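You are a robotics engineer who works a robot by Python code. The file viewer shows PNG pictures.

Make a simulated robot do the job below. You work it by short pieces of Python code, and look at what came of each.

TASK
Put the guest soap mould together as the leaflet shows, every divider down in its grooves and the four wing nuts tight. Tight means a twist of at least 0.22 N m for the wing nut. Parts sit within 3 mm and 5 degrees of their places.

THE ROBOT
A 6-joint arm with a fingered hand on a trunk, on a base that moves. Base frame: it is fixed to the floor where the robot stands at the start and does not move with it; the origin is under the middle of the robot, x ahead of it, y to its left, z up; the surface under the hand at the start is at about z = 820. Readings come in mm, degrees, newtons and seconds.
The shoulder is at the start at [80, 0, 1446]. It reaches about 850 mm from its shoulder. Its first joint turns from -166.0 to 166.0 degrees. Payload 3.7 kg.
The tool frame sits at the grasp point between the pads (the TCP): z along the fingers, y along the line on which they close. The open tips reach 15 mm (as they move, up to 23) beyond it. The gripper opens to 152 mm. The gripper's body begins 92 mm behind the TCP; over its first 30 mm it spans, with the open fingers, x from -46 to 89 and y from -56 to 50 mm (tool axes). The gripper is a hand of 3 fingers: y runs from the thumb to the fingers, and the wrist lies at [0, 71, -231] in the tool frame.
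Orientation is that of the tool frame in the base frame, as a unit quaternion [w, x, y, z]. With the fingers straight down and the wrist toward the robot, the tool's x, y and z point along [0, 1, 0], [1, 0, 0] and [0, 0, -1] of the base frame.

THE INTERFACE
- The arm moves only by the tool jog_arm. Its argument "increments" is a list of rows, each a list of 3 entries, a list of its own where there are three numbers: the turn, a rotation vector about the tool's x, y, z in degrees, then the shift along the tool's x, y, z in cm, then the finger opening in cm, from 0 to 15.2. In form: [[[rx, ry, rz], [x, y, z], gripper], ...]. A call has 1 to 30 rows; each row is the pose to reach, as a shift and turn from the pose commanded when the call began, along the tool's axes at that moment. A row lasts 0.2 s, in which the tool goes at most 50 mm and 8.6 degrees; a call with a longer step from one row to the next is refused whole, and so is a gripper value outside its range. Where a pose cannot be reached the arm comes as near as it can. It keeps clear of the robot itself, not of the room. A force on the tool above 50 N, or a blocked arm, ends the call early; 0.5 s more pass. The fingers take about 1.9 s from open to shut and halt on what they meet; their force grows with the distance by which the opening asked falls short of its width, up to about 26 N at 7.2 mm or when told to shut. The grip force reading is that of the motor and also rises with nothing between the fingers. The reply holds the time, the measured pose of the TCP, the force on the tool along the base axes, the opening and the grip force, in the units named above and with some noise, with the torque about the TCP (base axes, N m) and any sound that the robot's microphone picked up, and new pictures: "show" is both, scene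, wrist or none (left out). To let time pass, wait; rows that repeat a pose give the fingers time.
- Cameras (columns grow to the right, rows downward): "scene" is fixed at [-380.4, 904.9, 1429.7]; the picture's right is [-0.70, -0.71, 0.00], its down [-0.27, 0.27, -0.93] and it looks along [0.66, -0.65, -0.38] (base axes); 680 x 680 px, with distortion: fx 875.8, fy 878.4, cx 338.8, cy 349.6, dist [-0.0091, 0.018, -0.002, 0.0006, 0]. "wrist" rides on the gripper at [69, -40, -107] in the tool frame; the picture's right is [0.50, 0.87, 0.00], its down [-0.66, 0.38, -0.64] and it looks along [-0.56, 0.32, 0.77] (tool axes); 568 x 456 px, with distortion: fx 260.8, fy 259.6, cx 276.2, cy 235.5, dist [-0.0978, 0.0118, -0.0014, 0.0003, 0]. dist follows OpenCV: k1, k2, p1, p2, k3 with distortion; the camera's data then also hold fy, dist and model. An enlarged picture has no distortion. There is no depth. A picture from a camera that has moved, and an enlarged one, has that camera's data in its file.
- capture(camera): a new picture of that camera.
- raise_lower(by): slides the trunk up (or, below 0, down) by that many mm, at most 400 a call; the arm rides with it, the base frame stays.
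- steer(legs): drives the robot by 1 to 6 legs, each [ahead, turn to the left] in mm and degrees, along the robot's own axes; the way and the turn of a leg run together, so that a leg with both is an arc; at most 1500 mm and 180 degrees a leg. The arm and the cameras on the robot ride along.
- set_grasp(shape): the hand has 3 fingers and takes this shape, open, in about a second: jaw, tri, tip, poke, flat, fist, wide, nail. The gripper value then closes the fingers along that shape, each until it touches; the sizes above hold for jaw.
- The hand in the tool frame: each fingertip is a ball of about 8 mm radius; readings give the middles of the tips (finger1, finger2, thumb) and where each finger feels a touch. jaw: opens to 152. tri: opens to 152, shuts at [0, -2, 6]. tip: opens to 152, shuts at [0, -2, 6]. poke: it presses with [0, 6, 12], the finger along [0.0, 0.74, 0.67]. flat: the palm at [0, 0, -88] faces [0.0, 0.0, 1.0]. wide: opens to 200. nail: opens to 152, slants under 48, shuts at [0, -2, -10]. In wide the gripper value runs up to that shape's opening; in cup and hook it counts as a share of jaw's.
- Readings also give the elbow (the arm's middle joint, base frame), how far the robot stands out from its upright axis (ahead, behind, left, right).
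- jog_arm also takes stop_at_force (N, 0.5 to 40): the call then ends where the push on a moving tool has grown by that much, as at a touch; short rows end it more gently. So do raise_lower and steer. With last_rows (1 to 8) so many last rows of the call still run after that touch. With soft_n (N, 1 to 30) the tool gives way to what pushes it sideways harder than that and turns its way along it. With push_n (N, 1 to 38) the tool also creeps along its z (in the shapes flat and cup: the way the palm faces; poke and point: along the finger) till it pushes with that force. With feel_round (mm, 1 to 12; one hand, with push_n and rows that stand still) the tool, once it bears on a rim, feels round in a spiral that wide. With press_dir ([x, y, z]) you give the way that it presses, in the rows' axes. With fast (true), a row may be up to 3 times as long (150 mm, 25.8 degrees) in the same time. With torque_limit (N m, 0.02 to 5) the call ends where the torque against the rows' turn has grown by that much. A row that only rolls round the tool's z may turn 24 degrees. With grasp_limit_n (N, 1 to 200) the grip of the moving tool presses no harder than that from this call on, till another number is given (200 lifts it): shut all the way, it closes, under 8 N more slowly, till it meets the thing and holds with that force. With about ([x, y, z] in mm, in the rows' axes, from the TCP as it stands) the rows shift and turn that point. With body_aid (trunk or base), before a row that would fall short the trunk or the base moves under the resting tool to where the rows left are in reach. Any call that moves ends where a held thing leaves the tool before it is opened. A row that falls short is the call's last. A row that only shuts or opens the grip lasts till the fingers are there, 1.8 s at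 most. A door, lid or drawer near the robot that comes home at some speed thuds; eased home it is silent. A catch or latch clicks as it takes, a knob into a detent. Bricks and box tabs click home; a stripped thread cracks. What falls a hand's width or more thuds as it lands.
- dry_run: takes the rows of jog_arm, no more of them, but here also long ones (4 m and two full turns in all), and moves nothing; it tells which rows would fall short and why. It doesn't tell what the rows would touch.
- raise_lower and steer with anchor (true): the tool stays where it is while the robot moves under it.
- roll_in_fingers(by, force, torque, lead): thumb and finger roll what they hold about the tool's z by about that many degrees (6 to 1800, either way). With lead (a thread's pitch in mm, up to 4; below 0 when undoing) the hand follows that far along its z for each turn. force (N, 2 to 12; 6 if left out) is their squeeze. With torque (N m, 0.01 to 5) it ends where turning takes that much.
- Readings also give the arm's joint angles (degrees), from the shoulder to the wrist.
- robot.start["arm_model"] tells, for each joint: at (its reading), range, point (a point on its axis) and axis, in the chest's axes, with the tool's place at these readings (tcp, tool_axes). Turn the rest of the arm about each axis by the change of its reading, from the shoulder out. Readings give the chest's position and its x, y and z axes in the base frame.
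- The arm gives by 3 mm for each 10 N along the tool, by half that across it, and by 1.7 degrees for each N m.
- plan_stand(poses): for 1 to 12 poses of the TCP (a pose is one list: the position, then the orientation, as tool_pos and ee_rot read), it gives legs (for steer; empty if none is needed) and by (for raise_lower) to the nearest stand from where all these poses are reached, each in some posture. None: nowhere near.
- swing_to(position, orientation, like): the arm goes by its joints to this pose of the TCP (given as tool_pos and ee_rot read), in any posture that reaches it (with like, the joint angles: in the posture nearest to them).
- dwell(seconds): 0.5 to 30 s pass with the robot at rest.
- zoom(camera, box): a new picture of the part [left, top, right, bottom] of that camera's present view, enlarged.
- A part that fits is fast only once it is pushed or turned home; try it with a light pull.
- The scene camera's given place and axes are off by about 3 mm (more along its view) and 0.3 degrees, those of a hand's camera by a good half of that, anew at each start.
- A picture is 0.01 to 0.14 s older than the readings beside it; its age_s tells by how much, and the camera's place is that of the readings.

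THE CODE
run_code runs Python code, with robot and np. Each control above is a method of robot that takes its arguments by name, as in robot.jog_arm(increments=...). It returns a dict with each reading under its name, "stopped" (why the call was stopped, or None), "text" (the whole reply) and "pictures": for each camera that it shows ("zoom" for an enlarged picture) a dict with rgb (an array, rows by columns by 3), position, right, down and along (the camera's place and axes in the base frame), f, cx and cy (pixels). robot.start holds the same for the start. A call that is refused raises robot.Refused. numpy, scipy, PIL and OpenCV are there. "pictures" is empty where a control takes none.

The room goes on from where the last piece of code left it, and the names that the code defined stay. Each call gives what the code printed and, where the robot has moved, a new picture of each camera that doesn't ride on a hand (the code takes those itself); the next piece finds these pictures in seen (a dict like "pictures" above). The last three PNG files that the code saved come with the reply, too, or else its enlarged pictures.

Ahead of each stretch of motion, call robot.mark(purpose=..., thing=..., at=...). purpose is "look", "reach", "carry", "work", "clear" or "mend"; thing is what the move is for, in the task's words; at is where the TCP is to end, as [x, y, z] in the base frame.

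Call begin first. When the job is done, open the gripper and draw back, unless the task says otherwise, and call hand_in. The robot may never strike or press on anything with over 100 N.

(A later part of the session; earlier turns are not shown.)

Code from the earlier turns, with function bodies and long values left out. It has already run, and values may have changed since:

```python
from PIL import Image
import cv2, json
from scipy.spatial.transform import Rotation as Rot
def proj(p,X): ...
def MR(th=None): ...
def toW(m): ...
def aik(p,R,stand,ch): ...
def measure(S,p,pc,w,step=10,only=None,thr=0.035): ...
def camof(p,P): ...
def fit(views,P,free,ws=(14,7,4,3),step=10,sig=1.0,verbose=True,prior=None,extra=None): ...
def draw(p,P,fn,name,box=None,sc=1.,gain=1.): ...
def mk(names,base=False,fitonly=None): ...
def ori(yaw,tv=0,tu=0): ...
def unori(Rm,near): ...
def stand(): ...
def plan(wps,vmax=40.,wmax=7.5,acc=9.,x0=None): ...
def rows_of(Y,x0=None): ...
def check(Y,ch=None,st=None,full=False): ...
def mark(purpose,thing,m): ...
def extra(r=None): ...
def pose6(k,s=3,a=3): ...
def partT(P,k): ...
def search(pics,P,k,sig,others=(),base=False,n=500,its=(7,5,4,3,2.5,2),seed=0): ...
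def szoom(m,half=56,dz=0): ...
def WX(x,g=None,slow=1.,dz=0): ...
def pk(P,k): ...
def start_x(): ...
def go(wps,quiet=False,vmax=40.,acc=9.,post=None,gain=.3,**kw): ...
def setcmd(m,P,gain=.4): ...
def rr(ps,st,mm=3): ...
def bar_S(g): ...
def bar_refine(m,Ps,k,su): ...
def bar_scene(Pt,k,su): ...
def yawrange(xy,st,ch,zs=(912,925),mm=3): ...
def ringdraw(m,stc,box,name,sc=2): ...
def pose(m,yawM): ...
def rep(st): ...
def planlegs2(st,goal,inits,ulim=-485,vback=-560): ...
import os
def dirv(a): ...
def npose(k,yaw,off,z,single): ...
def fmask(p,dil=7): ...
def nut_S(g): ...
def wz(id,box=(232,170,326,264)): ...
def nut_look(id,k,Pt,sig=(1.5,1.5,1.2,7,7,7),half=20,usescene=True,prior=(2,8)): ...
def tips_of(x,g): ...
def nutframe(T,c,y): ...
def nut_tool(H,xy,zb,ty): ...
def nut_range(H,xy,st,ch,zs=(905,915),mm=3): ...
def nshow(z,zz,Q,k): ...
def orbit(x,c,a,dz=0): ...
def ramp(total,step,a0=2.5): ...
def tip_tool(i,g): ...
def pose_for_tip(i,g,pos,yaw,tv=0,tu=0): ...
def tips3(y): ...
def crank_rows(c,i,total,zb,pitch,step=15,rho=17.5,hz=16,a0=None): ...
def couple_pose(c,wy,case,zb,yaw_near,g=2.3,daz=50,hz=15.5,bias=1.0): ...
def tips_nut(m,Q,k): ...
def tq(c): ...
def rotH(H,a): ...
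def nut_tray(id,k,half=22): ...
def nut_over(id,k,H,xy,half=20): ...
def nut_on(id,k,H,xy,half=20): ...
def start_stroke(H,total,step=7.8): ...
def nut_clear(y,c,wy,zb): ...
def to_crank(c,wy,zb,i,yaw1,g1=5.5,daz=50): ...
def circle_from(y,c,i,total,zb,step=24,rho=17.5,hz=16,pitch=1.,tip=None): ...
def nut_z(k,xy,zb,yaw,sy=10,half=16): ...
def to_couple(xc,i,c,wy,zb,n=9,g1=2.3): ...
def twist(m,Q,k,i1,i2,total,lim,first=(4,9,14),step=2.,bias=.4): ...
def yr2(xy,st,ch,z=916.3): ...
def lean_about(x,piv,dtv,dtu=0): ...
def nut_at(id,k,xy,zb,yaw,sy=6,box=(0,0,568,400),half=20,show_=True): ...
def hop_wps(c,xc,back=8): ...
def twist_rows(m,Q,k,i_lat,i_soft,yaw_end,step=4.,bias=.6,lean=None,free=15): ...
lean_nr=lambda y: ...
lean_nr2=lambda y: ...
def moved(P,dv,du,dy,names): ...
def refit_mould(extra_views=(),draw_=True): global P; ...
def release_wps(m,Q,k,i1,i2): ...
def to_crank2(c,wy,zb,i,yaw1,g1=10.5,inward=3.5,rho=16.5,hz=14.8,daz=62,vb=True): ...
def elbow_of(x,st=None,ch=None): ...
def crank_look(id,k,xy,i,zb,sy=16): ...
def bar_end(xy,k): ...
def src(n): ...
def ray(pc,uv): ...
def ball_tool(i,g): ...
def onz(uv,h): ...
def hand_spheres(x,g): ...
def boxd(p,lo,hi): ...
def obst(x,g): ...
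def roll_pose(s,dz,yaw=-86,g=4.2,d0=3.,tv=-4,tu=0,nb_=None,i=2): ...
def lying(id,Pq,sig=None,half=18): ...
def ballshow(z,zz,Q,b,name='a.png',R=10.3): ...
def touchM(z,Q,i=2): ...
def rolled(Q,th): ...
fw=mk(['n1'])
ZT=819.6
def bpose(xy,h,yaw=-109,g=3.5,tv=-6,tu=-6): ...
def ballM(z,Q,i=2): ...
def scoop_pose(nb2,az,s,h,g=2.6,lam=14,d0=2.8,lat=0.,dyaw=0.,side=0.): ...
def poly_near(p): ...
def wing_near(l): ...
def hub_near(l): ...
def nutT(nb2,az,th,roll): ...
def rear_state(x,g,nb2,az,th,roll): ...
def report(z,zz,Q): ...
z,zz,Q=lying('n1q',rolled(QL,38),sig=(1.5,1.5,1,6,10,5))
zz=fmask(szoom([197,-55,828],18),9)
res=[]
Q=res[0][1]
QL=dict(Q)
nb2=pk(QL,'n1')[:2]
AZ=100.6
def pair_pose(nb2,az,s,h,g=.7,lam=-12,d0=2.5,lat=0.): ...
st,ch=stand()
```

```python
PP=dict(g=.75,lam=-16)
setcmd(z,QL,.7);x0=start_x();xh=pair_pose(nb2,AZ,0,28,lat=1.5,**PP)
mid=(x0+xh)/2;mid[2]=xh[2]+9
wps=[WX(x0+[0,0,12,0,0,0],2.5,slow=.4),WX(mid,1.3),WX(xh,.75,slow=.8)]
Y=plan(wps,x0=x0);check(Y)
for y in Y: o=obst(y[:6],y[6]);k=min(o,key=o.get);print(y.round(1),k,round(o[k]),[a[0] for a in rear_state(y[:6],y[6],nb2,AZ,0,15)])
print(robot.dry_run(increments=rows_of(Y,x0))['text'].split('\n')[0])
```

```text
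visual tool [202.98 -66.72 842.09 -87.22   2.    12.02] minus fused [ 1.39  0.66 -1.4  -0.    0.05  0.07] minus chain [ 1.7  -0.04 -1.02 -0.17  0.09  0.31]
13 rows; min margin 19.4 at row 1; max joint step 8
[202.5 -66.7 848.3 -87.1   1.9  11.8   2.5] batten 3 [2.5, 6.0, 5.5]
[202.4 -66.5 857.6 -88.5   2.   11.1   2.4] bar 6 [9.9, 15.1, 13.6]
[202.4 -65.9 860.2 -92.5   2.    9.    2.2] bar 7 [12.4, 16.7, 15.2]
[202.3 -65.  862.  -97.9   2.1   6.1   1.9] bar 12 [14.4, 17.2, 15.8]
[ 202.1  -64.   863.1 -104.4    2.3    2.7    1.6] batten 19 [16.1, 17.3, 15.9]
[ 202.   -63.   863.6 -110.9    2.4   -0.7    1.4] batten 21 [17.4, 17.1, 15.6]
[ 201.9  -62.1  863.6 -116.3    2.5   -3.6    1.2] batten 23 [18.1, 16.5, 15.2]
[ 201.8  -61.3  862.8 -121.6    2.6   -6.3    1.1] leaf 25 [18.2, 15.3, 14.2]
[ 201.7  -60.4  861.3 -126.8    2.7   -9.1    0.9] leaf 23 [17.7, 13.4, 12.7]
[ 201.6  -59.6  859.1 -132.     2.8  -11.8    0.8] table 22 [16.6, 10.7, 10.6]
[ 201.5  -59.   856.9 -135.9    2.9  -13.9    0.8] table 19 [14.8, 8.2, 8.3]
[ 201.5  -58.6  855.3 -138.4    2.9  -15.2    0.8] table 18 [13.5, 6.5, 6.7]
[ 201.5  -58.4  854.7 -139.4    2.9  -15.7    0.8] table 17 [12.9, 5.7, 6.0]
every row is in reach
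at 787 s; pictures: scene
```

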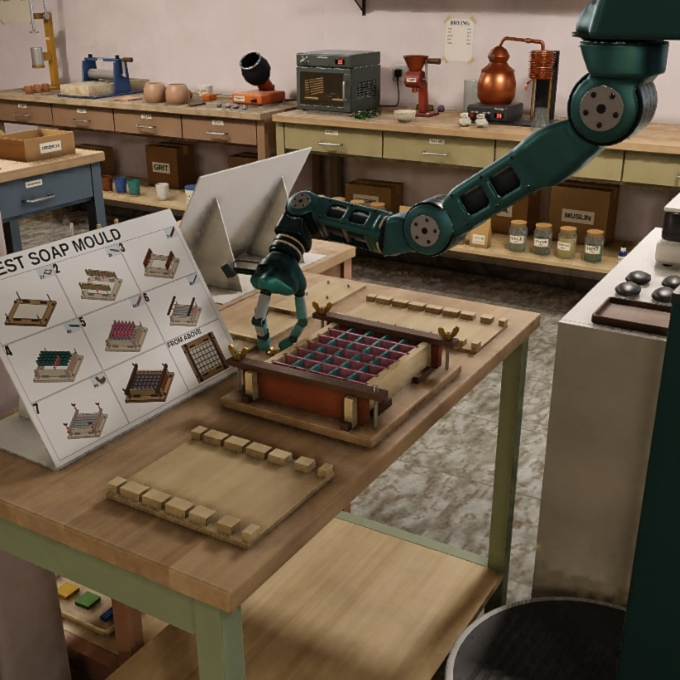

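```python
mark('mend','wing nut',xh)
r=go(wps,stop_at_force=None) if False else go(wps);extra()
z,zz,Q=lying('n1r',QL)
def report2(z,zz,Q):
    Rk,tk=partT(Q,'n1');ax=(MR().T@Rk)[:,2];D=-ax[:2]/np.linalg.norm(ax[:2]);B=[ballM(z,Q,i) for i in range(3)]
    print('nut',pk(Q,'n1'),'theta %.1f'%np.degrees(np.arcsin(ax[2])),'D az %.1f'%np.degrees(np.arctan2(D[1],D[0])))
    for i in range(3):
        l=Rk.T@(toW(B[i])-tk);print('  ',i,B[i].round(1),'in nut',l.round(1),'hub gap %.1f wing gap %.1f'%(np.linalg.norm(hub_near(l)-l)-10,np.linalg.norm(wing_near(l)-l)-10),'touch',touchM(z,Q,i))
    e=(B[1]+B[2])/2-pk(Q,'n1')[:3];print('   pair fwd %.1f lat %.1f h %.1f'%(e[:2]@D,e[:2]@np.array([D[1],-D[0]]),(B[1][2]+B[2][2])/2-ZT))
    ims=[]
    for p in (z,zz):
        draw(p,Q,mk(['n1']),'t.png',None,1.,1.3);im=np.array(Image.open('t.png'));pc_=camof(p,Q)
        for b in B:
            bw=toW(b);v=bw-np.array(pc_['position']);v/=np.linalg.norm(v);e1=np.cross(v,[0,0,1.]);e1/=np.linalg.norm(e1);e2=np.cross(v,e1)
            for q in proj(pc_,np.array([bw+10.3*(np.cos(a)*e1+np.sin(a)*e2) for a in np.linspace(0,6.28,50)])): cv2.circle(im,(int(q[0]),int(q[1])),1,(255,0,0),-1)
        ims.append(cv2.resize(im,None,fx=680/len(im),fy=680/len(im)))
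    os.remove('t.png');Image.fromarray(np.hstack(ims)).save('a.png')
report2(z,zz,Q)
```

```text
t 790.1 M [ 200.17  -58.14  856.07 -139.38    2.87  -15.79] F [0.4 0.8 0.7] T [ 0.02  0.04 -0.01] gap 5.7 gf 0.0 stop: None
  rows 13 margin 20 err [-1.28  0.31  1.39  0.02 -0.07 -0.06]
fingertips: [[10.0, 5.8, 5.7], [-10.2, 5.7, 6.2], [0.1, -10.8, 6.7]] | joint angles: [-19.3, 36.8, 0.0, 74.3, 2.8, -76.9, 150.3]
n,med: [(217, 0.46)]
n1r_x=-0.16(0.35) n1r_y=-0.57(0.29) n1r_z=0.90(0.32) n1r_a=0.06(0.08) n1r_b=-0.00(0.08) n1r_c=-0.05(0.06)
n,med: [(196, 0.51), (337, 0.86)]
n1v=197.85(0.32) n1u=-51.16(0.44) n1z=827.23(0.23) n1y=10.58(0.28) n1rv=90.66(0.30) n1ru=-16.90(0.32) n1r_x=0.09(0.27) n1r_y=-0.66(0.53) n1r_z=0.60(0.54) n1r_a=0.06(0.05) n1r_b=0.00(0.05) n1r_c=-0.05(0.05)
nut [197.85 -51.16 827.23  10.58  90.66 -16.9 ] theta -0.6 D az 100.8
   0 [203.  -73.8 853.8] in nut [ 8.6 25.4 22.9] hub gap 13.1 wing gap 14.0 touch None
   1 [187.  -55.8 847.9] in nut [-5.  23.1  2.3] hub gap 6.2 wing gap 11.5 touch None
   2 [211.4 -51.2 847.9] in nut [18.7 15.9  2.3] hub gap 7.1 wing gap 5.8 touch None
   pair fwd -2.5 lat 0.9 h 28.3
at 790 s; pictures: scene, a.png
```

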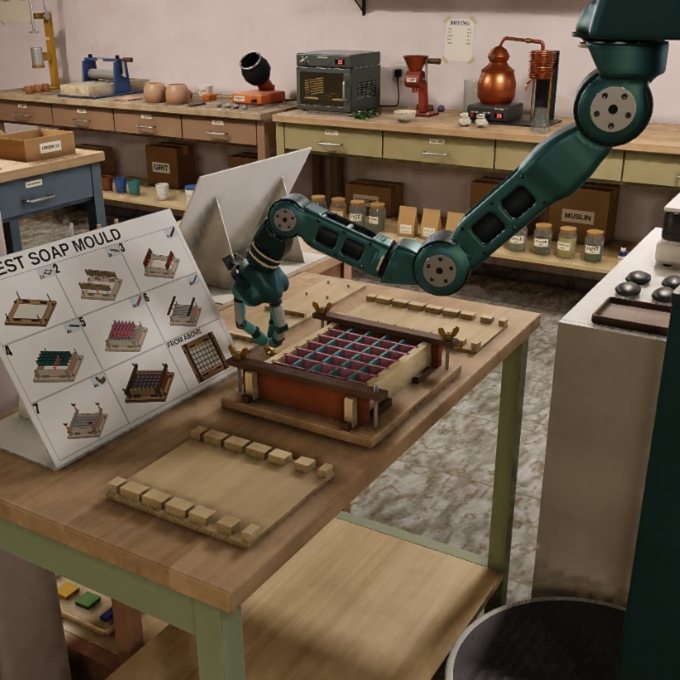

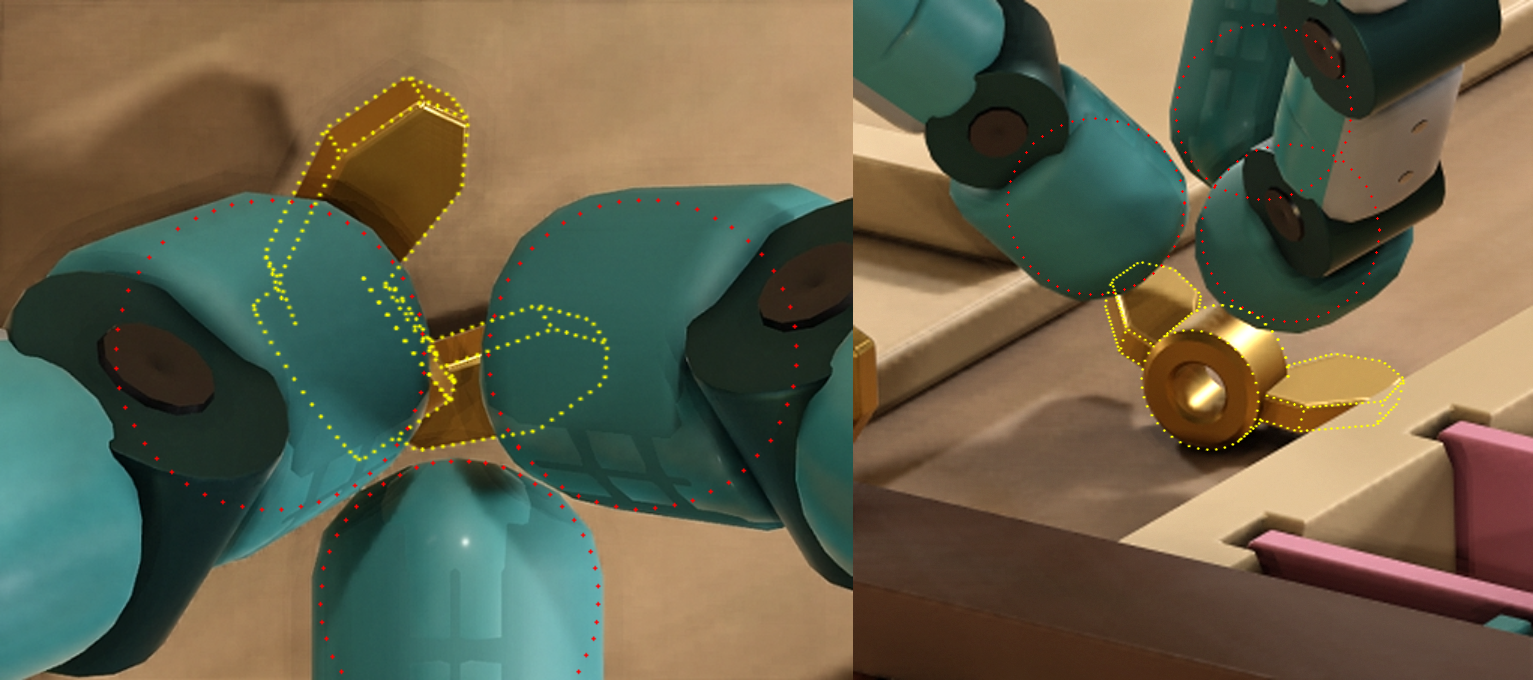

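```python
QL=Q;x0=start_x();Dv=dirv(100.8);wv=dirv(10.8)
Y=np.array([np.r_[x0+np.r_[(1.0*wv-1.0*Dv)*k,dz,0,0,0],.75] for k,dz in ((.5,-2),(1,-4.5),(1,-6.2),(1,-7.2),(1,-7.9),(1,-8.5),(1,-9.0),(1,-9.4))])
mark('mend','wing nut',Y[-1])
r=go(Y,stop_at_force=1.6,gain=0);extra()
z,zz,Q=lying('n1s',dict(QL,n1ru=-7.,n1v=QL['n1v']+1.3),sig=(1,.7,.3,3,2,6));report2(z,zz,Q)
```

```text
t 791.7 M [ 202.82  -58.87  851.37 -139.31    2.94  -15.72] F [-0.2 -0.5  0.3] T [-0.01  0.01  0.04] gap 7.4 gf 0.1 stop: stopped in row 6: the force on the tool changed by as much as was asked; the commanded pose now lies on the row's line, as far along as the tool got
  rows 8 margin 22 err [0.73 0.17 0.12 0.08 0.01 0.03]
fingertips: [[10.0, 5.8, 5.7], [-10.2, 5.7, 6.2], [-0.8, -11.6, 6.1]] | joint angles: [-19.1, 37.0, 0.0, 72.9, 3.0, -75.6, 150.0] | stopped in row 6: the force on the tool changed by as much as was asked; the commanded pose now lies on the row's line, as far along as the tool got
n,med: [(214, 0.55)]
n1s_x=-0.04(0.36) n1s_y=-0.66(0.32) n1s_z=1.21(0.41) n1s_a=0.07(0.08) n1s_b=0.01(0.08) n1s_c=-0.01(0.06)
n,med: [(206, 0.61), (255, 0.89)]
n1v=198.08(0.32) n1u=-51.02(0.44) n1z=827.28(0.23) n1y=10.35(0.30) n1rv=90.80(0.34) n1ru=-16.01(0.37) n1s_x=0.27(0.28) n1s_y=-0.60(0.53) n1s_z=1.10(0.56) n1s_a=0.06(0.05) n1s_b=0.01(0.05) n1s_c=-0.02(0.05)
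nut [198.08 -51.02 827.28  10.35  90.8  -16.01] theta -0.8 D az 100.6
   0 [205.3 -74.7 848.8] in nut [ 8.7 20.2 24.3] hub gap 10.1 wing gap 9.1 touch None
   1 [189.2 -56.7 842.8] in nut [-5.1 17.7  3.8] hub gap 0.9 wing gap 6.0 touch None
   2 [213.7 -52.1 842.8] in nut [18.8 10.8  3.7] hub gap 4.2 wing gap 1.0 touch None
   pair fwd -3.9 lat 2.7 h 23.2
at 792 s; pictures: scene, a.png
```

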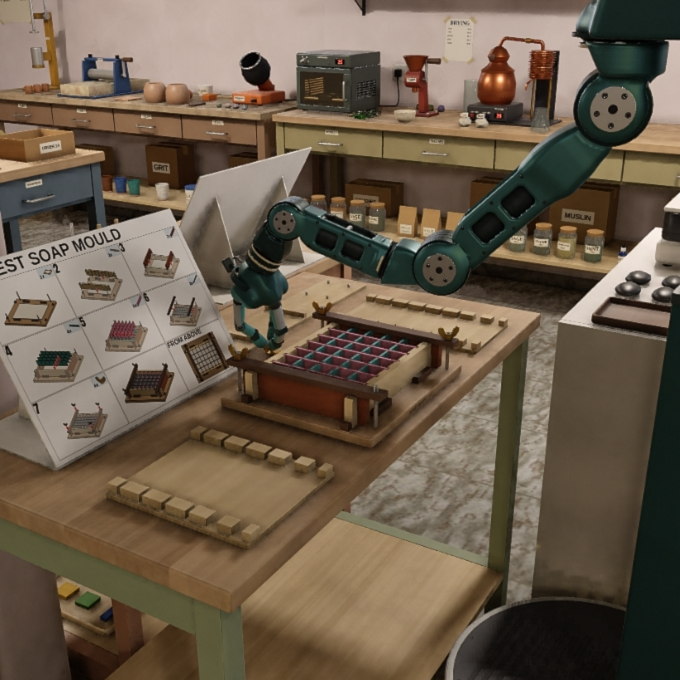

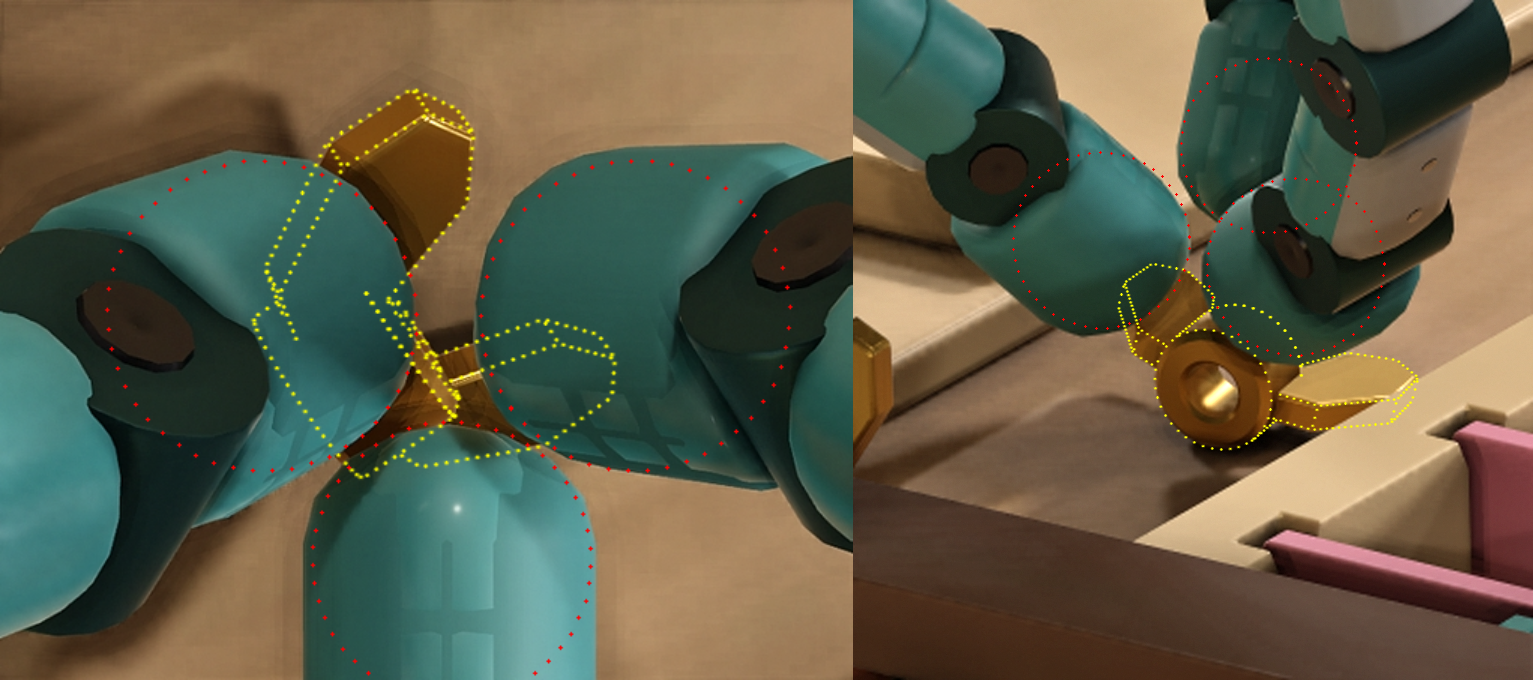

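```python
QL=Q;x0=start_x()
Y=np.array([np.r_[x0+np.r_[l*wv+f*Dv,dz,0,0,0],.75] for l,f,dz in ((-1.1,.2,-.4),(-1.9,.4,-1.4),(-1.8,.4,-2.5))])
mark('mend','wing nut',Y[-1])
r=go(Y,gain=0);extra()
z,zz,Q=lying('n1t',dict(QL,n1ru=-11.,n1v=QL['n1v']+.6),sig=(1,.7,.3,3,2,6));report2(z,zz,Q)
```

```text
t 792.5 M [ 200.14  -58.3   849.41 -139.32    2.95  -15.71] F [ 0.1 -0.5  1.6] T [-0.01  0.01 -0.02] gap 7.4 gf 0.1 stop: None
  rows 3 margin 22 err [-0.1   0.69  0.66  0.07  0.03  0.04]
fingertips: [[10.0, 5.8, 5.7], [-10.2, 5.7, 6.2], [-0.8, -11.6, 6.1]] | touch: [-, [-11.3, 1.3, 14.4], -] | joint angles: [-19.3, 36.5, 0.0, 73.4, 2.9, -75.6, 150.2]
n,med: [(209, 0.56)]
n1t_x=-0.19(0.36) n1t_y=-0.70(0.31) n1t_z=1.28(0.35) n1t_a=0.08(0.08) n1t_b=-0.00(0.08) n1t_c=-0.00(0.06)
n,med: [(218, 0.58), (171, 0.43)]
n1v=198.03(0.32) n1u=-51.24(0.44) n1z=827.21(0.23) n1y=10.32(0.31) n1rv=89.75(0.44) n1ru=-16.38(0.38) n1t_x=0.07(0.28) n1t_y=-0.62(0.53) n1t_z=0.88(0.52) n1t_a=0.07(0.05) n1t_b=0.00(0.05) n1t_c=-0.00(0.05)
nut [198.03 -51.24 827.21  10.32  89.75 -16.38] theta 0.2 D az 100.2
   0 [202.8 -74.  846.9] in nut [ 6.2 18.6 23.3] hub gap 7.7 wing gap 7.7 touch None
   1 [186.8 -55.9 841. ] in nut [-7.5 16.5  2.7] hub gap 0.7 wing gap 4.9 touch [-4.4  6.2  3. ]
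   2 [211.2 -51.3 841. ] in nut [16.3  9.6  2.5] hub gap 1.4 wing gap -0.8 touch None
   pair fwd -2.5 lat 0.5 h 21.4
at 793 s; pictures: scene, a.png
```

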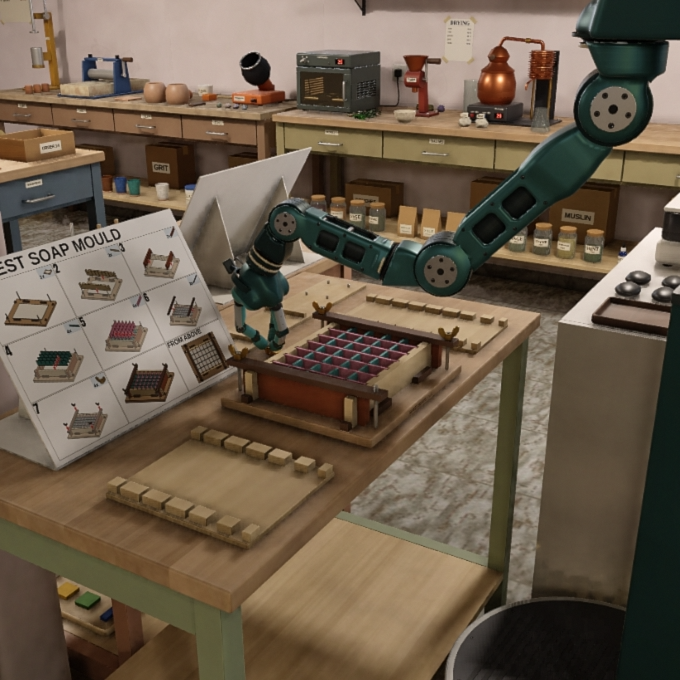

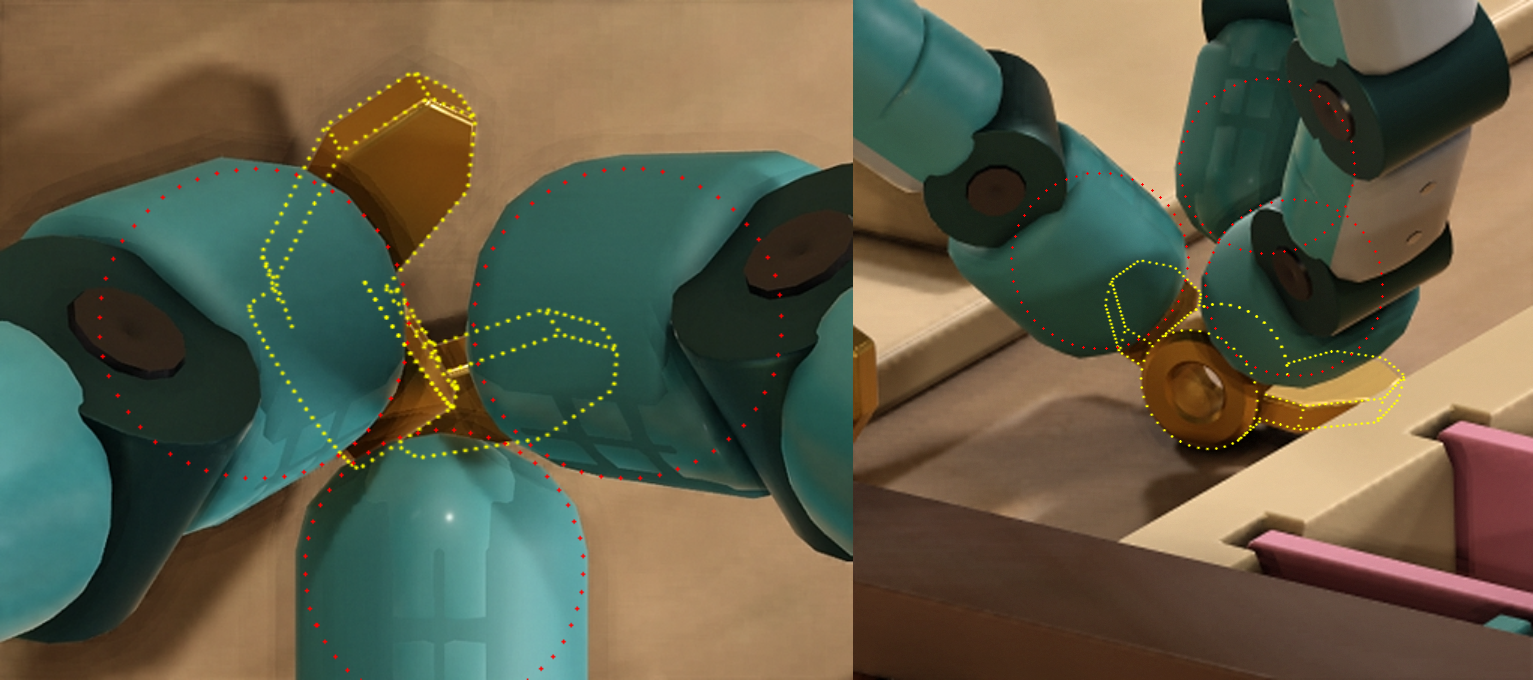

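```python
QL=Q;x0=start_x()
Y=np.array([np.r_[x0+np.r_[l*wv+f*Dv,dz,0,0,0],.75] for l,f,dz in ((-.5,-.2,-.6),(-.6,-.4,-1.25))])
mark('mend','wing nut',Y[-1])
r=go(Y,gain=0);extra()
z,zz,Q=lying('n1u',dict(QL,n1ru=-13.,n1v=QL['n1v']+.4),sig=(.7,.5,.3,3,2,4));report2(z,zz,Q)
```

```text
t 793.1 M [ 199.75  -58.27  848.24 -139.31    3.1   -15.62] F [-0.   1.5  3.3] T [0.01 0.04 0.01] gap 7.8 gf 0.1 stop: None
  rows 2 margin 22 err [0.03 1.22 0.74 0.09 0.18 0.13]
fingertips: [[10.0, 5.8, 5.7], [-10.2, 5.7, 6.2], [-0.8, -11.6, 6.1]] | touch: [-, [-10.6, 1.1, 15.1], [-0.6, -12.9, 15.1]] | joint angles: [-19.2, 36.3, 0.0, 73.5, 3.0, -75.4, 150.1]
n,med: [(205, 0.5)]
n1u_x=0.31(0.35) n1u_y=-0.25(0.30) n1u_z=0.80(0.31) n1u_a=0.05(0.09) n1u_b=0.05(0.08) n1u_c=0.00(0.06)
n,med: [(226, 0.56), (173, 0.45)]
n1v=197.95(0.32) n1u=-51.31(0.44) n1z=827.27(0.23) n1y=9.68(0.30) n1rv=89.94(0.44) n1ru=-16.35(0.39) n1u_x=0.60(0.28) n1u_y=-0.09(0.53) n1u_z=0.37(0.51) n1u_a=0.05(0.05) n1u_b=0.05(0.05) n1u_c=0.00(0.05)
nut [197.95 -51.31 827.27   9.68  89.94 -16.35] theta 0.1 D az 99.7
   0 [202.1 -74.3 846.6] in nut [ 5.7 18.5 23.4] hub gap 7.5 wing gap 7.6 touch None
   1 [186.  -56.3 840.7] in nut [-8.3 16.4  2.9] hub gap 0.9 wing gap 4.7 touch [-4.8  5.4  3.8]
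   2 [210.5 -51.6 840.7] in nut [15.6  9.5  2.4] hub gap 0.7 wing gap -1.2 touch [11.8  1.   5.1]
   pair fwd -2.6 lat -0.2 h 21.1
at 793 s; pictures: scene, a.png
```

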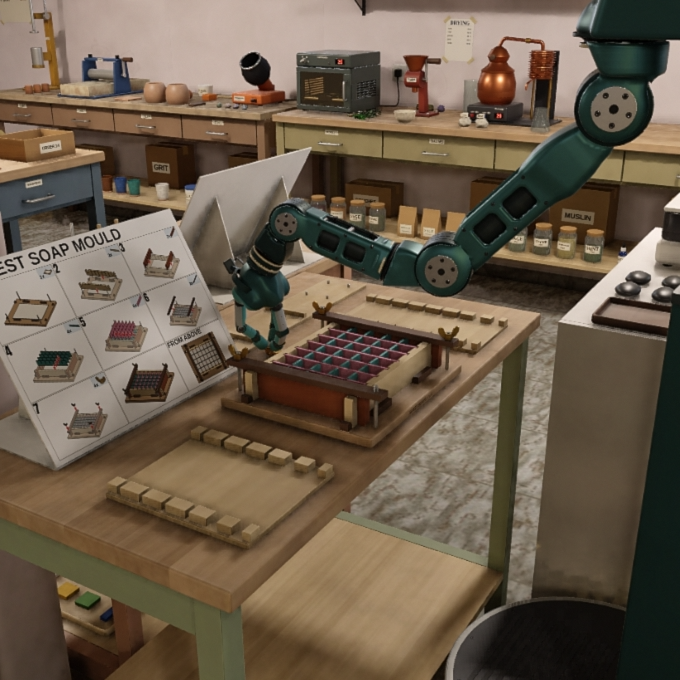

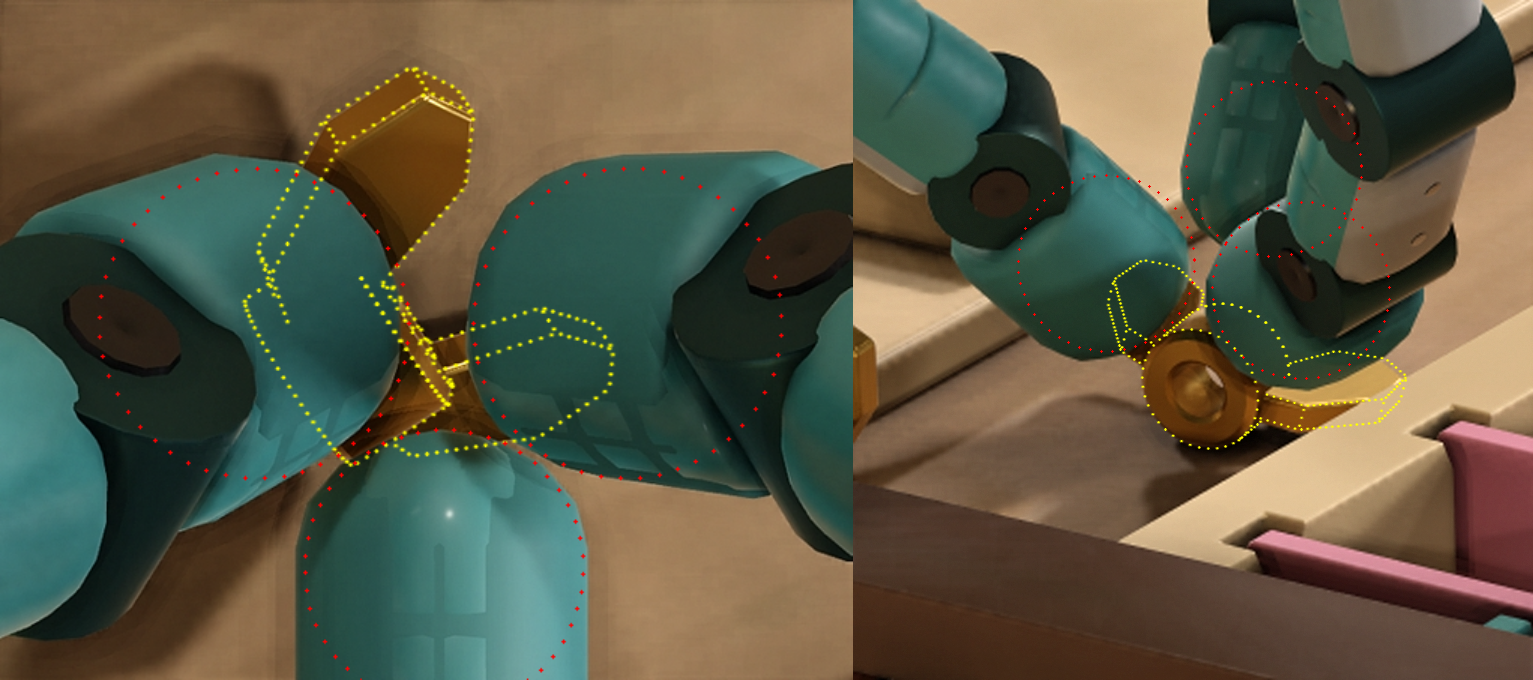

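```python
QL=Q;x0=start_x();Dv=dirv(99.7);wv=dirv(9.7)
Y=np.array([np.r_[x0+np.r_[s*Dv+.03*s*wv,dz,0,0,0],.75] for s,dz in ((.6,.3),(2.6,.65),(5.2,.85),(7.0,.85))])
mark('mend','wing nut',Y[-1])
r=go(Y,gain=0);extra()
def refit_roll(id,ths,ref):
    z,zz,Q=lying(id,rolled(ref,ths[len(ths)//2]));res=[]
    for th in ths:
        Pq=dict(Q,**{k:rolled(ref,th)[k] for k in ('n1v','n1u','n1z','n1y','n1rv','n1ru')})
        Qa=search([z],Pq,'n1',(1,1,.5,4,4,4),n=150,its=(7,5,3))
        Qa=fit([(z,fw),(zz,fw)],Qa,pose6('n1',1,4),ws=(8,5,3),step=5,verbose=False);sc=0
        for p in (z,zz):
            S,fl=fw(Qa);rows,uv,b_=measure(S,p,camof(p,Qa),1.5,4,fl);sc+=len(rows)
        res.append((sc,Qa))
    res.sort(key=lambda a:-a[0]);print([a[0] for a in res]);return z,zz,res[0][1]
z,zz,Q=refit_roll('n1v_',(0,10,20,27,35),QL);report2(z,zz,Q)
```

```text
t 794.4 M [ 198.92  -51.55  845.75 -139.3     2.98  -15.71] F [0.  0.1 0.5] T [ 0.01 -0.03 -0.01] gap 7.9 gf 0.1 stop: None
  rows 4 margin 21 err [ 0.16  1.   -2.6   0.09  0.06  0.04]
fingertips: [[10.0, 5.8, 5.7], [-11.4, 6.1, 5.8], [-0.8, -11.6, 6.1]] | joint angles: [-20.0, 36.4, 0.0, 73.1, 2.5, -75.1, 150.8]
n,med: [(191, 0.43)]
n1v__x=0.66(0.38) n1v__y=-0.22(0.28) n1v__z=0.36(0.32) n1v__a=0.07(0.08) n1v__b=0.05(0.08) n1v__c=0.00(0.06)
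n,med: [(129, 0.98), (69, 0.96)]
n1v=197.25(0.35) n1u=-48.61(0.45) n1z=827.02(0.26) n1y=11.98(0.57) n1rv=72.51(0.83) n1ru=-15.13(0.75) n1v__x=0.89(0.29) n1v__y=-0.31(0.53) n1v__z=0.39(0.65) n1v__a=0.07(0.05) n1v__b=0.05(0.05) n1v__c=0.00(0.05)
[242, 233, 232, 205, 143]
nut [197.95 -50.74 826.76   8.06  93.14 -18.89] theta -3.0 D az 99.1
   0 [201.4 -67.9 844.1] in nut [ 6.5 17.  16.6] hub gap 2.4 wing gap 5.4 touch None
   1 [185.3 -49.9 838.1] in nut [-8.1 14.6 -3.4] hub gap -0.2 wing gap 4.5 touch None
   2 [209.7 -45.3 838.1] in nut [15.4  6.5 -4.1] hub gap 0.1 wing gap 0.3 touch None
   pair fwd 3.2 lat 0.1 h 18.5
at 794 s; pictures: scene, a.png
```

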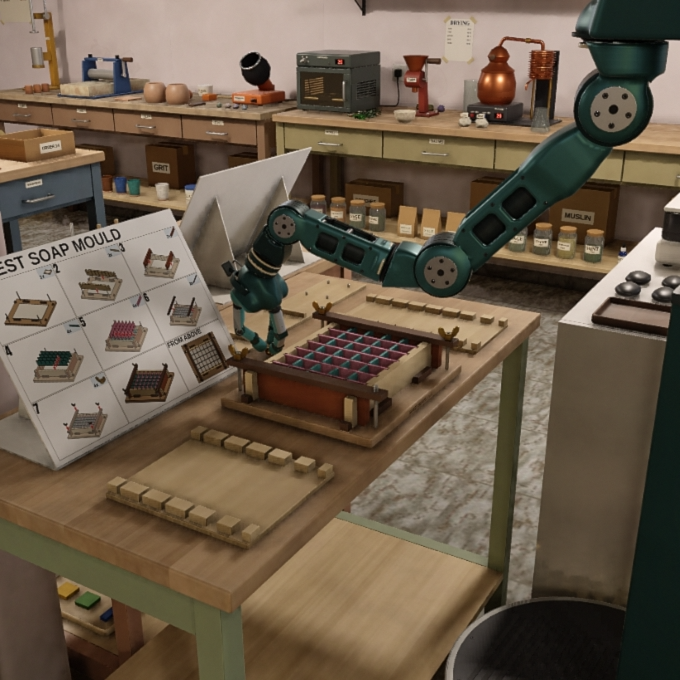

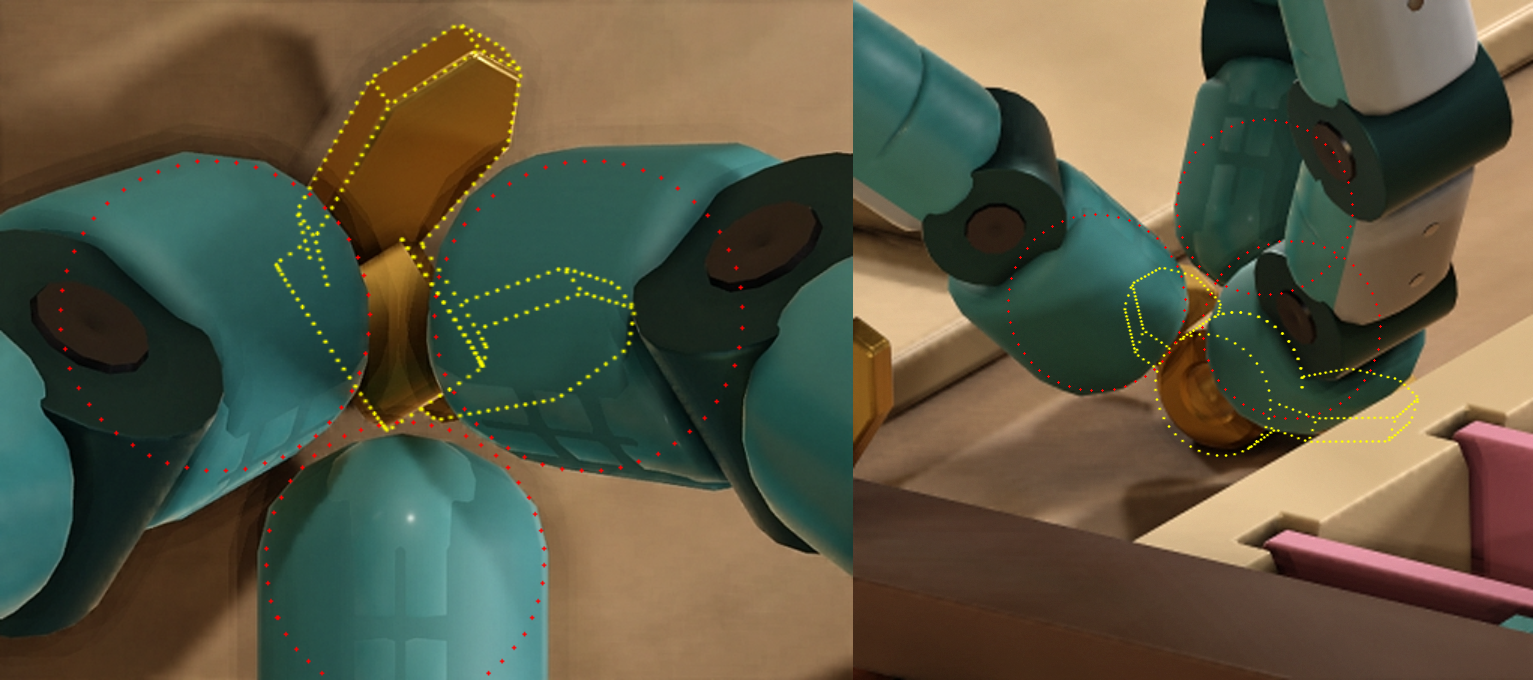

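```python
def toast(H=10.,mu=.4,v0=15.,hc=8.2,ch=.8,zeta=.9,Wd=8.5,rg2=45.):
    # body frame: x forward (towards underside), y up; origin at the centre of mass
    hub=np.array([(0,-7.5+ch),(0,7.5-ch),(-ch,7.5),(-10.4+ch,7.5),(-10.4,7.5-ch),(-10.4,-7.5+ch),(-10.4+ch,-7.5),(-ch,-7.5)])+[hc,0]
    wing=np.array([(-2.6,-3),(-4.3,-5),(-4.3,5),(-13.4,6.8),(-20.5,6.8),(-22.4,5.5),(-22.4,-5.5),(-20.5,-6.8),(-13.4,-6.8),(-4.3,-5)])[[0,2,3,4,5,6,7,8,9]]+[hc,0]
    p=np.array([-.3,H+7.5]);v=np.array([v0,0.]);a=0.;w=0.;dt=2e-5;k=2e5;c=2*zeta*np.sqrt(k)*.5;pts=np.vstack([hub,wing]);push=True
    for it in range(int(.55/dt)):
        R=np.array([[np.cos(a),-np.sin(a)],[np.sin(a),np.cos(a)]]);X=p+pts@R.T;F=np.array([0,-9810.]);T=0;C=[]
        for q in X:
            if q[1]<0: C.append((q,np.array([0,1.]),-q[1]))
            elif -Wd<q[0]<0 and q[1]<H: C.append((q,np.array([0,1.]),H-q[1]) if H-q[1]<-q[0] else (q,np.array([1.,0]),-q[0]))
        e=np.array([0,H]);l=R.T@(e-p)
        for poly in (hub,wing):
            A=poly;B=np.roll(poly,-1,0);n=np.c_[(B-A)[:,1],-(B-A)[:,0]];n/=np.linalg.norm(n,axis=1)[:,None];d=((l-A)*n).sum(1)
            if d.max()<0: j=d.argmax();C.append((e,-(R@n[j]),-d[j]))
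        for q,n,dp in C:
            r=q-p;vc=v+w*np.array([-r[1],r[0]]);fn=max(0,k*dp-c*(vc@n));t=np.array([n[1],-n[0]]);ft=-np.clip((vc@t)*4000,-mu*fn,mu*fn);f=fn*n+ft*t;F=F+f;T+=r[0]*f[1]-r[1]*f[0]
        v=v+F*dt;w+=T/rg2*dt
        if a>-.12 and p[1]>H+7: v[0]=max(v[0],v0)
        p=p+v*dt;a+=w*dt
        if it*dt>.15 and abs(w)<.05 and np.abs(v).max()<.5 and p[1]<H+3: break
    return round(-np.degrees(a)),round(float(p[0]),1)
import time;t0=time.time()
for mu in (.3,.5):
    for v0 in (20,60): print(mu,v0,toast(mu=mu,v0=v0),round(time.time()-t0))
```

```text
0.3 20 (90, 18.7) 1
0.3 60 (90, 18.3) 2
0.5 20 (124, 15.9) 4
0.5 60 (180, 27.4) 9
at 794 s; pictures: none, as the robot has not moved
```

```python
t0=time.time()
for H,Wd in ((10,8.5),(7.6,100)):
    for mu in (.3,.4,.5,.7):
        print(H,mu,[toast(H=H,mu=mu,v0=v0,Wd=Wd,zeta=1.5) for v0 in (15,100)],round(time.time()-t0))
```

```text
10 0.3 [(90, 17.2), (90, 17.7)] 3
10 0.4 [(90, 14.7), (90, 15.9)] 6
10 0.5 [(108, 13.2), (87, 10.7)] 10
10 0.7 [(109, 12.7), (87, 10.1)] 13
7.6 0.3 [(90, 15.9), (90, 17.0)] 16
7.6 0.4 [(90, 14.0), (90, 15.2)] 19
7.6 0.5 [(98, 12.6), (90, 12.3)] 22
7.6 0.7 [(98, 12.2), (90, 11.9)] 25
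at 794 s; pictures: none, as the robot has not moved
```

```python
Qn=dict(Q,**{k:QL[k] for k in ('n1v','n1u','n1z','n1y','n1rv','n1ru')});Qn['n1u']+=.4;Qn['n1y']=8.8;nb2=pk(Qn,'n1')[:2];AZ=98.8
def ypose(nb2,az,z,ax=5.1,lat=-.6):
    D=dirv(az);w=np.array([D[1],-D[0]]);return np.r_[np.array(nb2)-ax*D+lat*w,z,az-240,0,0]
for ax in (4.3,5.1,5.9):
    for g in (2.8,1.8,1.6,1.4): print(ax,g,rear_state(ypose(nb2,AZ,835.8,ax),g,nb2,AZ,0,16.5))
setcmd(z,Q,.8);x0=start_x();xg=ypose(nb2,AZ,837.3)
mid=(x0+xg)/2;mid[2]=x0[2]+9
wps=[WX(x0+[0,0,6,0,0,0],1.1,slow=.4),WX(mid,2.5,slow=.6),WX(xg,2.85,dz=14,slow=.5),WX(xg,2.85,slow=.25)]
Y=plan(wps,x0=x0);check(Y)
for y in Y: o=obst(y[:6],y[6]);k=min(o,key=o.get);print(y.round(1),k,round(o[k]),[a[0] for a in rear_state(y[:6],y[6],nb2,AZ,0,16.5)])
print({k:round(a) for k,a in obst(xg,2.85).items()})
```

```text
4.3 2.8 [(3.0, 3, 42), (6.7, -8, 119), (5.2, -6, -144)]
4.3 1.8 [(-0.1, 4, 62), (1.8, -10, 118), (0.7, -10, -121)]
4.3 1.6 [(-0.6, 4, 67), (0.8, -10, 118), (-0.2, -11, -121)]
4.3 1.4 [(-0.9, 4, 69), (-0.2, -11, 118), (-1.2, -11, -122)]
5.1 2.8 [(3.6, 3, 40), (6.1, -19, 139), (4.6, -6, -142)]
5.1 1.8 [(0.3, 4, 58), (1.4, -10, 115), (0.2, -8, -153)]
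5.1 1.6 [(-0.2, 4, 63), (0.4, -11, 114), (-0.6, -11, -117)]
5.1 1.4 [(-0.6, 4, 68), (-0.5, -11, 113), (-1.6, -12, -117)]
5.9 2.8 [(4.2, 3, 38), (5.6, -19, 137), (4.0, -7, -140)]
5.9 1.8 [(0.7, 4, 54), (1.1, -10, 111), (-0.5, -8, -151)]
5.9 1.6 [(0.2, 4, 59), (0.1, -11, 110), (-1.3, -8, -154)]
5.9 1.4 [(-0.3, 4, 64), (-0.8, -11, 109), (-2.1, -7, -157)]
visual tool [ 198.72  -52.67  845.44 -139.27    3.03  -15.76] minus fused [-0.19 -1.11 -0.31  0.04  0.05 -0.06] minus chain [-0.03 -0.11 -2.91  0.13  0.11 -0.02]
8 rows; min margin 20.9 at row 4; max joint step 4
[ 198.7  -52.6  851.4 -139.3    3.   -15.8    1. ] table 14 [7.9, 4.6, 5.2]
[ 198.6  -53.1  854.1 -139.6    2.5  -13.5    1.8] table 16 [12.6, 9.1, 9.1]
[ 198.5  -54.   854.9 -140.1    1.8   -9.7    2.3] tray 17 [14.3, 11.8, 11.3]
[ 198.4  -54.7  854.9 -140.5    1.1   -6.1    2.6] tray 16 [13.8, 13.3, 12.2]
[ 198.2  -55.5  853.9 -140.9    0.5   -2.7    2.8] tray 16 [12.5, 13.7, 12.2]
[ 198.1  -56.   851.9 -141.2    0.    -0.1    2.8] tray 15 [10.5, 13.1, 11.1]
[ 198.1  -56.   842.7 -141.2    0.     0.     2.8] table 7 [5.1, 8.4, 6.2]
[ 198.1  -56.   837.3 -141.2    0.     0.     2.8] table 2 [3.8, 6.8, 5.1]
{'batten': 25, 'tray': 6, 'table': 2, 'base': 13, 'wall': 29, 'bar': 55, 'nut': 50, 'leaf': 29}
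at 794 s; pictures: none, as the robot has not moved
```

```python
xg=ypose(nb2,AZ,837.3,4.6,0.)
wps=[WX(x0+[0,0,6,0,0,0],1.1,slow=.4),WX(mid,2.5,slow=.6),WX(xg,2.85,dz=14,slow=.5),WX(xg,2.85,slow=.25)]
mark('mend','wing nut',xg)
r=go(wps,stop_at_force=2.5,grasp_limit_n=2.5);extra()
z,zz,Q=lying('n1w',Qn);report2(z,zz,Q);setcmd(z,Q,0)
```

```text
t 796.6 M [ 198.08  -54.08  837.23 -141.07    0.05   -0.2 ] F [-0.2 -0.5 -0.4] T [-0.02  0.03  0.01] gap 28.8 gf 0.0 stop: None
  rows 8 margin 21 err [-0.57  1.38 -0.07  0.13  0.05 -0.2 ]
fingertips: [[19.2, 11.2, 6.1], [-19.4, 10.5, 5.4], [0.1, -22.3, 6.0]] | joint angles: [-12.4, 35.2, 0.0, 73.2, 19.5, -73.4, 150.1]
n,med: [(243, 0.46)]
n1w_x=0.95(0.35) n1w_y=-0.41(0.28) n1w_z=0.06(0.27) n1w_a=0.02(0.08) n1w_b=0.07(0.07) n1w_c=-0.03(0.05)
n,med: [(493, 0.41), (257, 0.56)]
n1v=198.03(0.32) n1u=-50.98(0.44) n1z=827.23(0.22) n1y=8.32(0.19) n1rv=90.17(0.27) n1ru=-16.75(0.21) n1w_x=1.01(0.31) n1w_y=-0.23(0.49) n1w_z=-0.54(0.39) n1w_a=0.02(0.05) n1w_b=0.07(0.05) n1w_c=-0.03(0.05)
nut [198.03 -50.98 827.23   8.32  90.17 -16.75] theta -0.2 D az 98.4
   0 [201.8 -80.1 832. ] in nut [ 0.9  4.8 29.4] hub gap 9.0 wing gap 3.3 touch None
   1 [174.7 -46.7 831.8] in nut [-20.1  10.8  -7.7] hub gap 7.2 wing gap 7.2 touch None
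   2 [217.3 -39.9 831.8] in nut [21.1 -1.6 -8.1] hub gap 5.9 wing gap 5.5 touch None
   pair fwd 7.9 lat -0.9 h 12.2
visual tool [ 198.17  -55.38  837.48 -141.      0.05   -0.24] minus fused [ 0.09 -1.3   0.25  0.07  0.   -0.04] minus chain [-0.31 -0.34  0.2   0.16  0.04 -0.18]
at 797 s; pictures: scene, a.png
```

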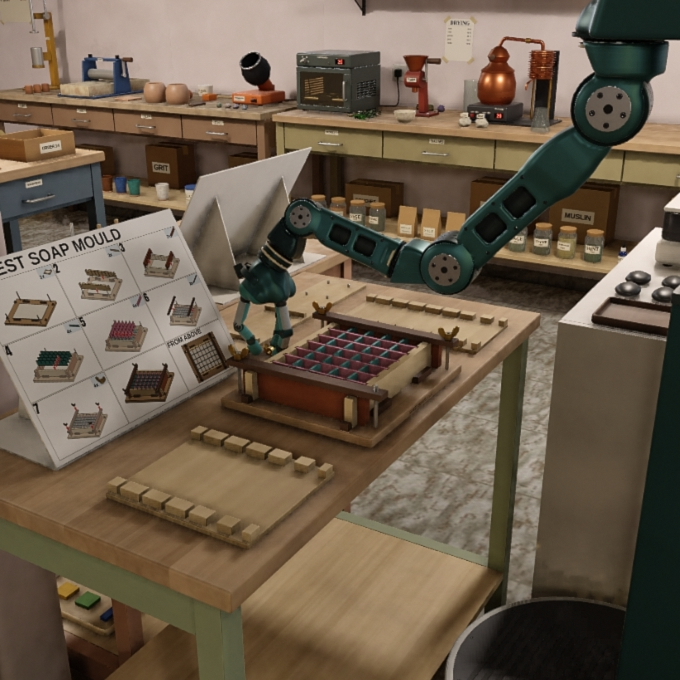

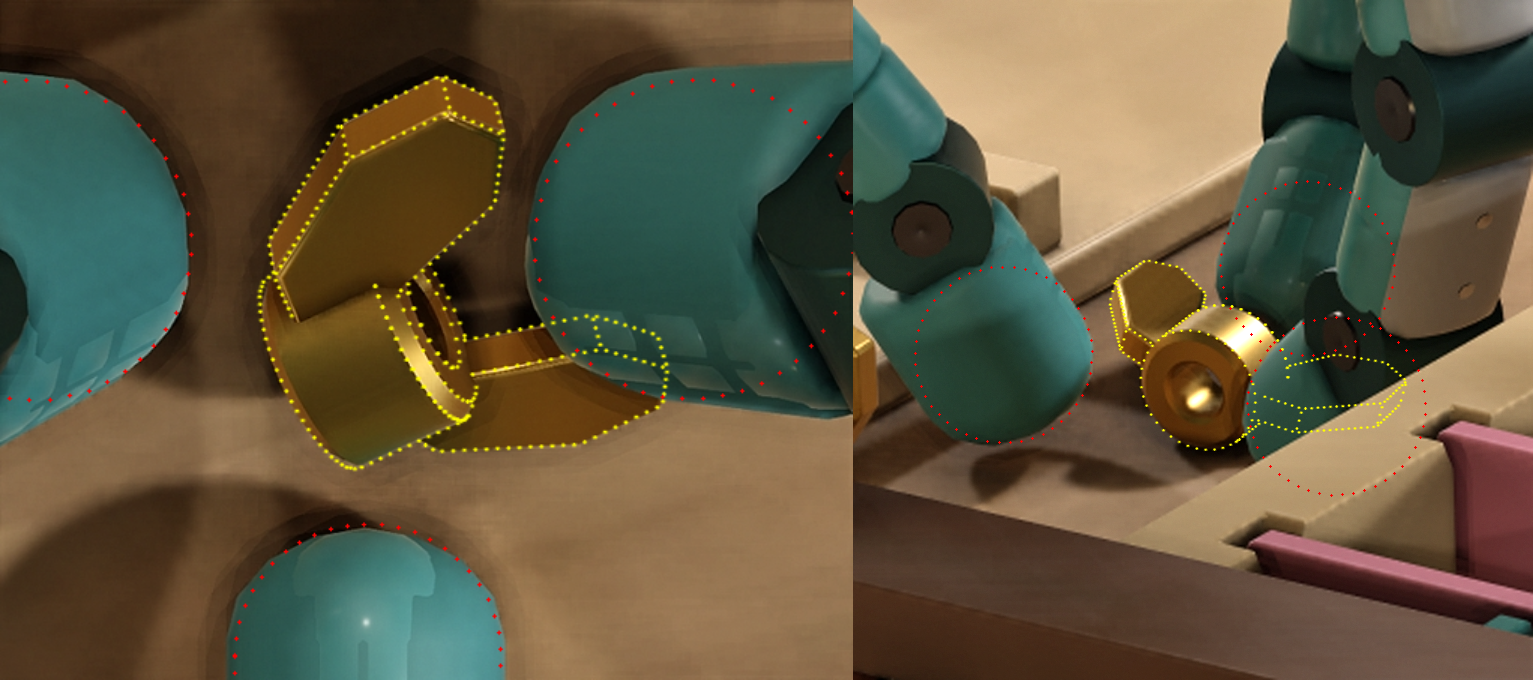

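```python
Qn=Q;x0=start_x();x1=x0+[.3,0,-1.4,0,0,0]
mark('mend','wing nut',x1)
Y=np.array([np.r_[x1,g] for g in (2.5,2.1,1.7,.9)])
r=go(Y,grasp_limit_n=2.5,gain=0);extra()
z,zz,Q=lying('n1x',Qn,sig=(.7,.7,.4,4,4,6));report2(z,zz,Q);setcmd(z,Q,0)
```

```text
t 799.1 M [ 199.14  -54.92  836.35 -141.04    0.1    -0.18] F [ 0.2  0.  -0.4] T [-0.01 -0.01 -0.01] gap 16.7 gf 2.7 stop: None
  rows 4 margin 22 err [ 0.36  0.12  0.47  0.12  0.09 -0.13]
mean force: [0.11, -0.11, 0.09] | fingertips: [[11.7, 6.8, 5.4], [-13.9, 7.1, 5.0], [-0.6, -16.1, 5.7]] | touch: [[6.7, 2.1, 5.1], [-7.4, 3.2, 6.2], [0.6, -8.7, 7.3]] | joint angles: [-12.3, 35.3, 0.0, 72.9, 19.6, -73.2, 149.9]
n,med: [(250, 0.56)]
n1x_x=0.73(0.35) n1x_y=-0.05(0.28) n1x_z=0.47(0.28) n1x_a=0.04(0.08) n1x_b=0.07(0.07) n1x_c=-0.01(0.05)
n,med: [(264, 0.65), (92, 0.65)]
n1v=197.94(0.33) n1u=-51.46(0.44) n1z=827.89(0.23) n1y=9.96(0.32) n1rv=88.27(0.58) n1ru=-3.58(0.59) n1x_x=1.04(0.32) n1x_y=0.30(0.50) n1x_z=1.17(0.51) n1x_a=0.03(0.05) n1x_b=0.07(0.05) n1x_c=-0.01(0.05)
nut [197.94 -51.46 827.89   9.96  88.27  -3.58] theta 1.7 D az 99.9
   0 [200.  -70.8 830.1] in nut [-1.2  1.7 19.5] hub gap -0.9 wing gap -2.7 touch [ 0.8  2.3 11.1]
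   1 [183.5 -50.5 830. ] in nut [-13.9   3.   -3.3] hub gap -2.5 wing gap -2.0 touch [-7.1  2.  -0.7]
   2 [209.4 -46.4 830. ] in nut [12.2  1.4 -2.9] hub gap -4.4 wing gap -2.9 touch [ 7.1 -0.   0.5]
   pair fwd 3.2 lat -1.0 h 10.4
visual tool [ 197.85  -55.72  835.6  -140.99    0.12   -0.24] minus fused [-1.29 -0.79 -0.75  0.05  0.01 -0.06] minus chain [-0.93 -0.68 -0.28  0.17  0.1  -0.18]
at 799 s; pictures: scene, a.png
```

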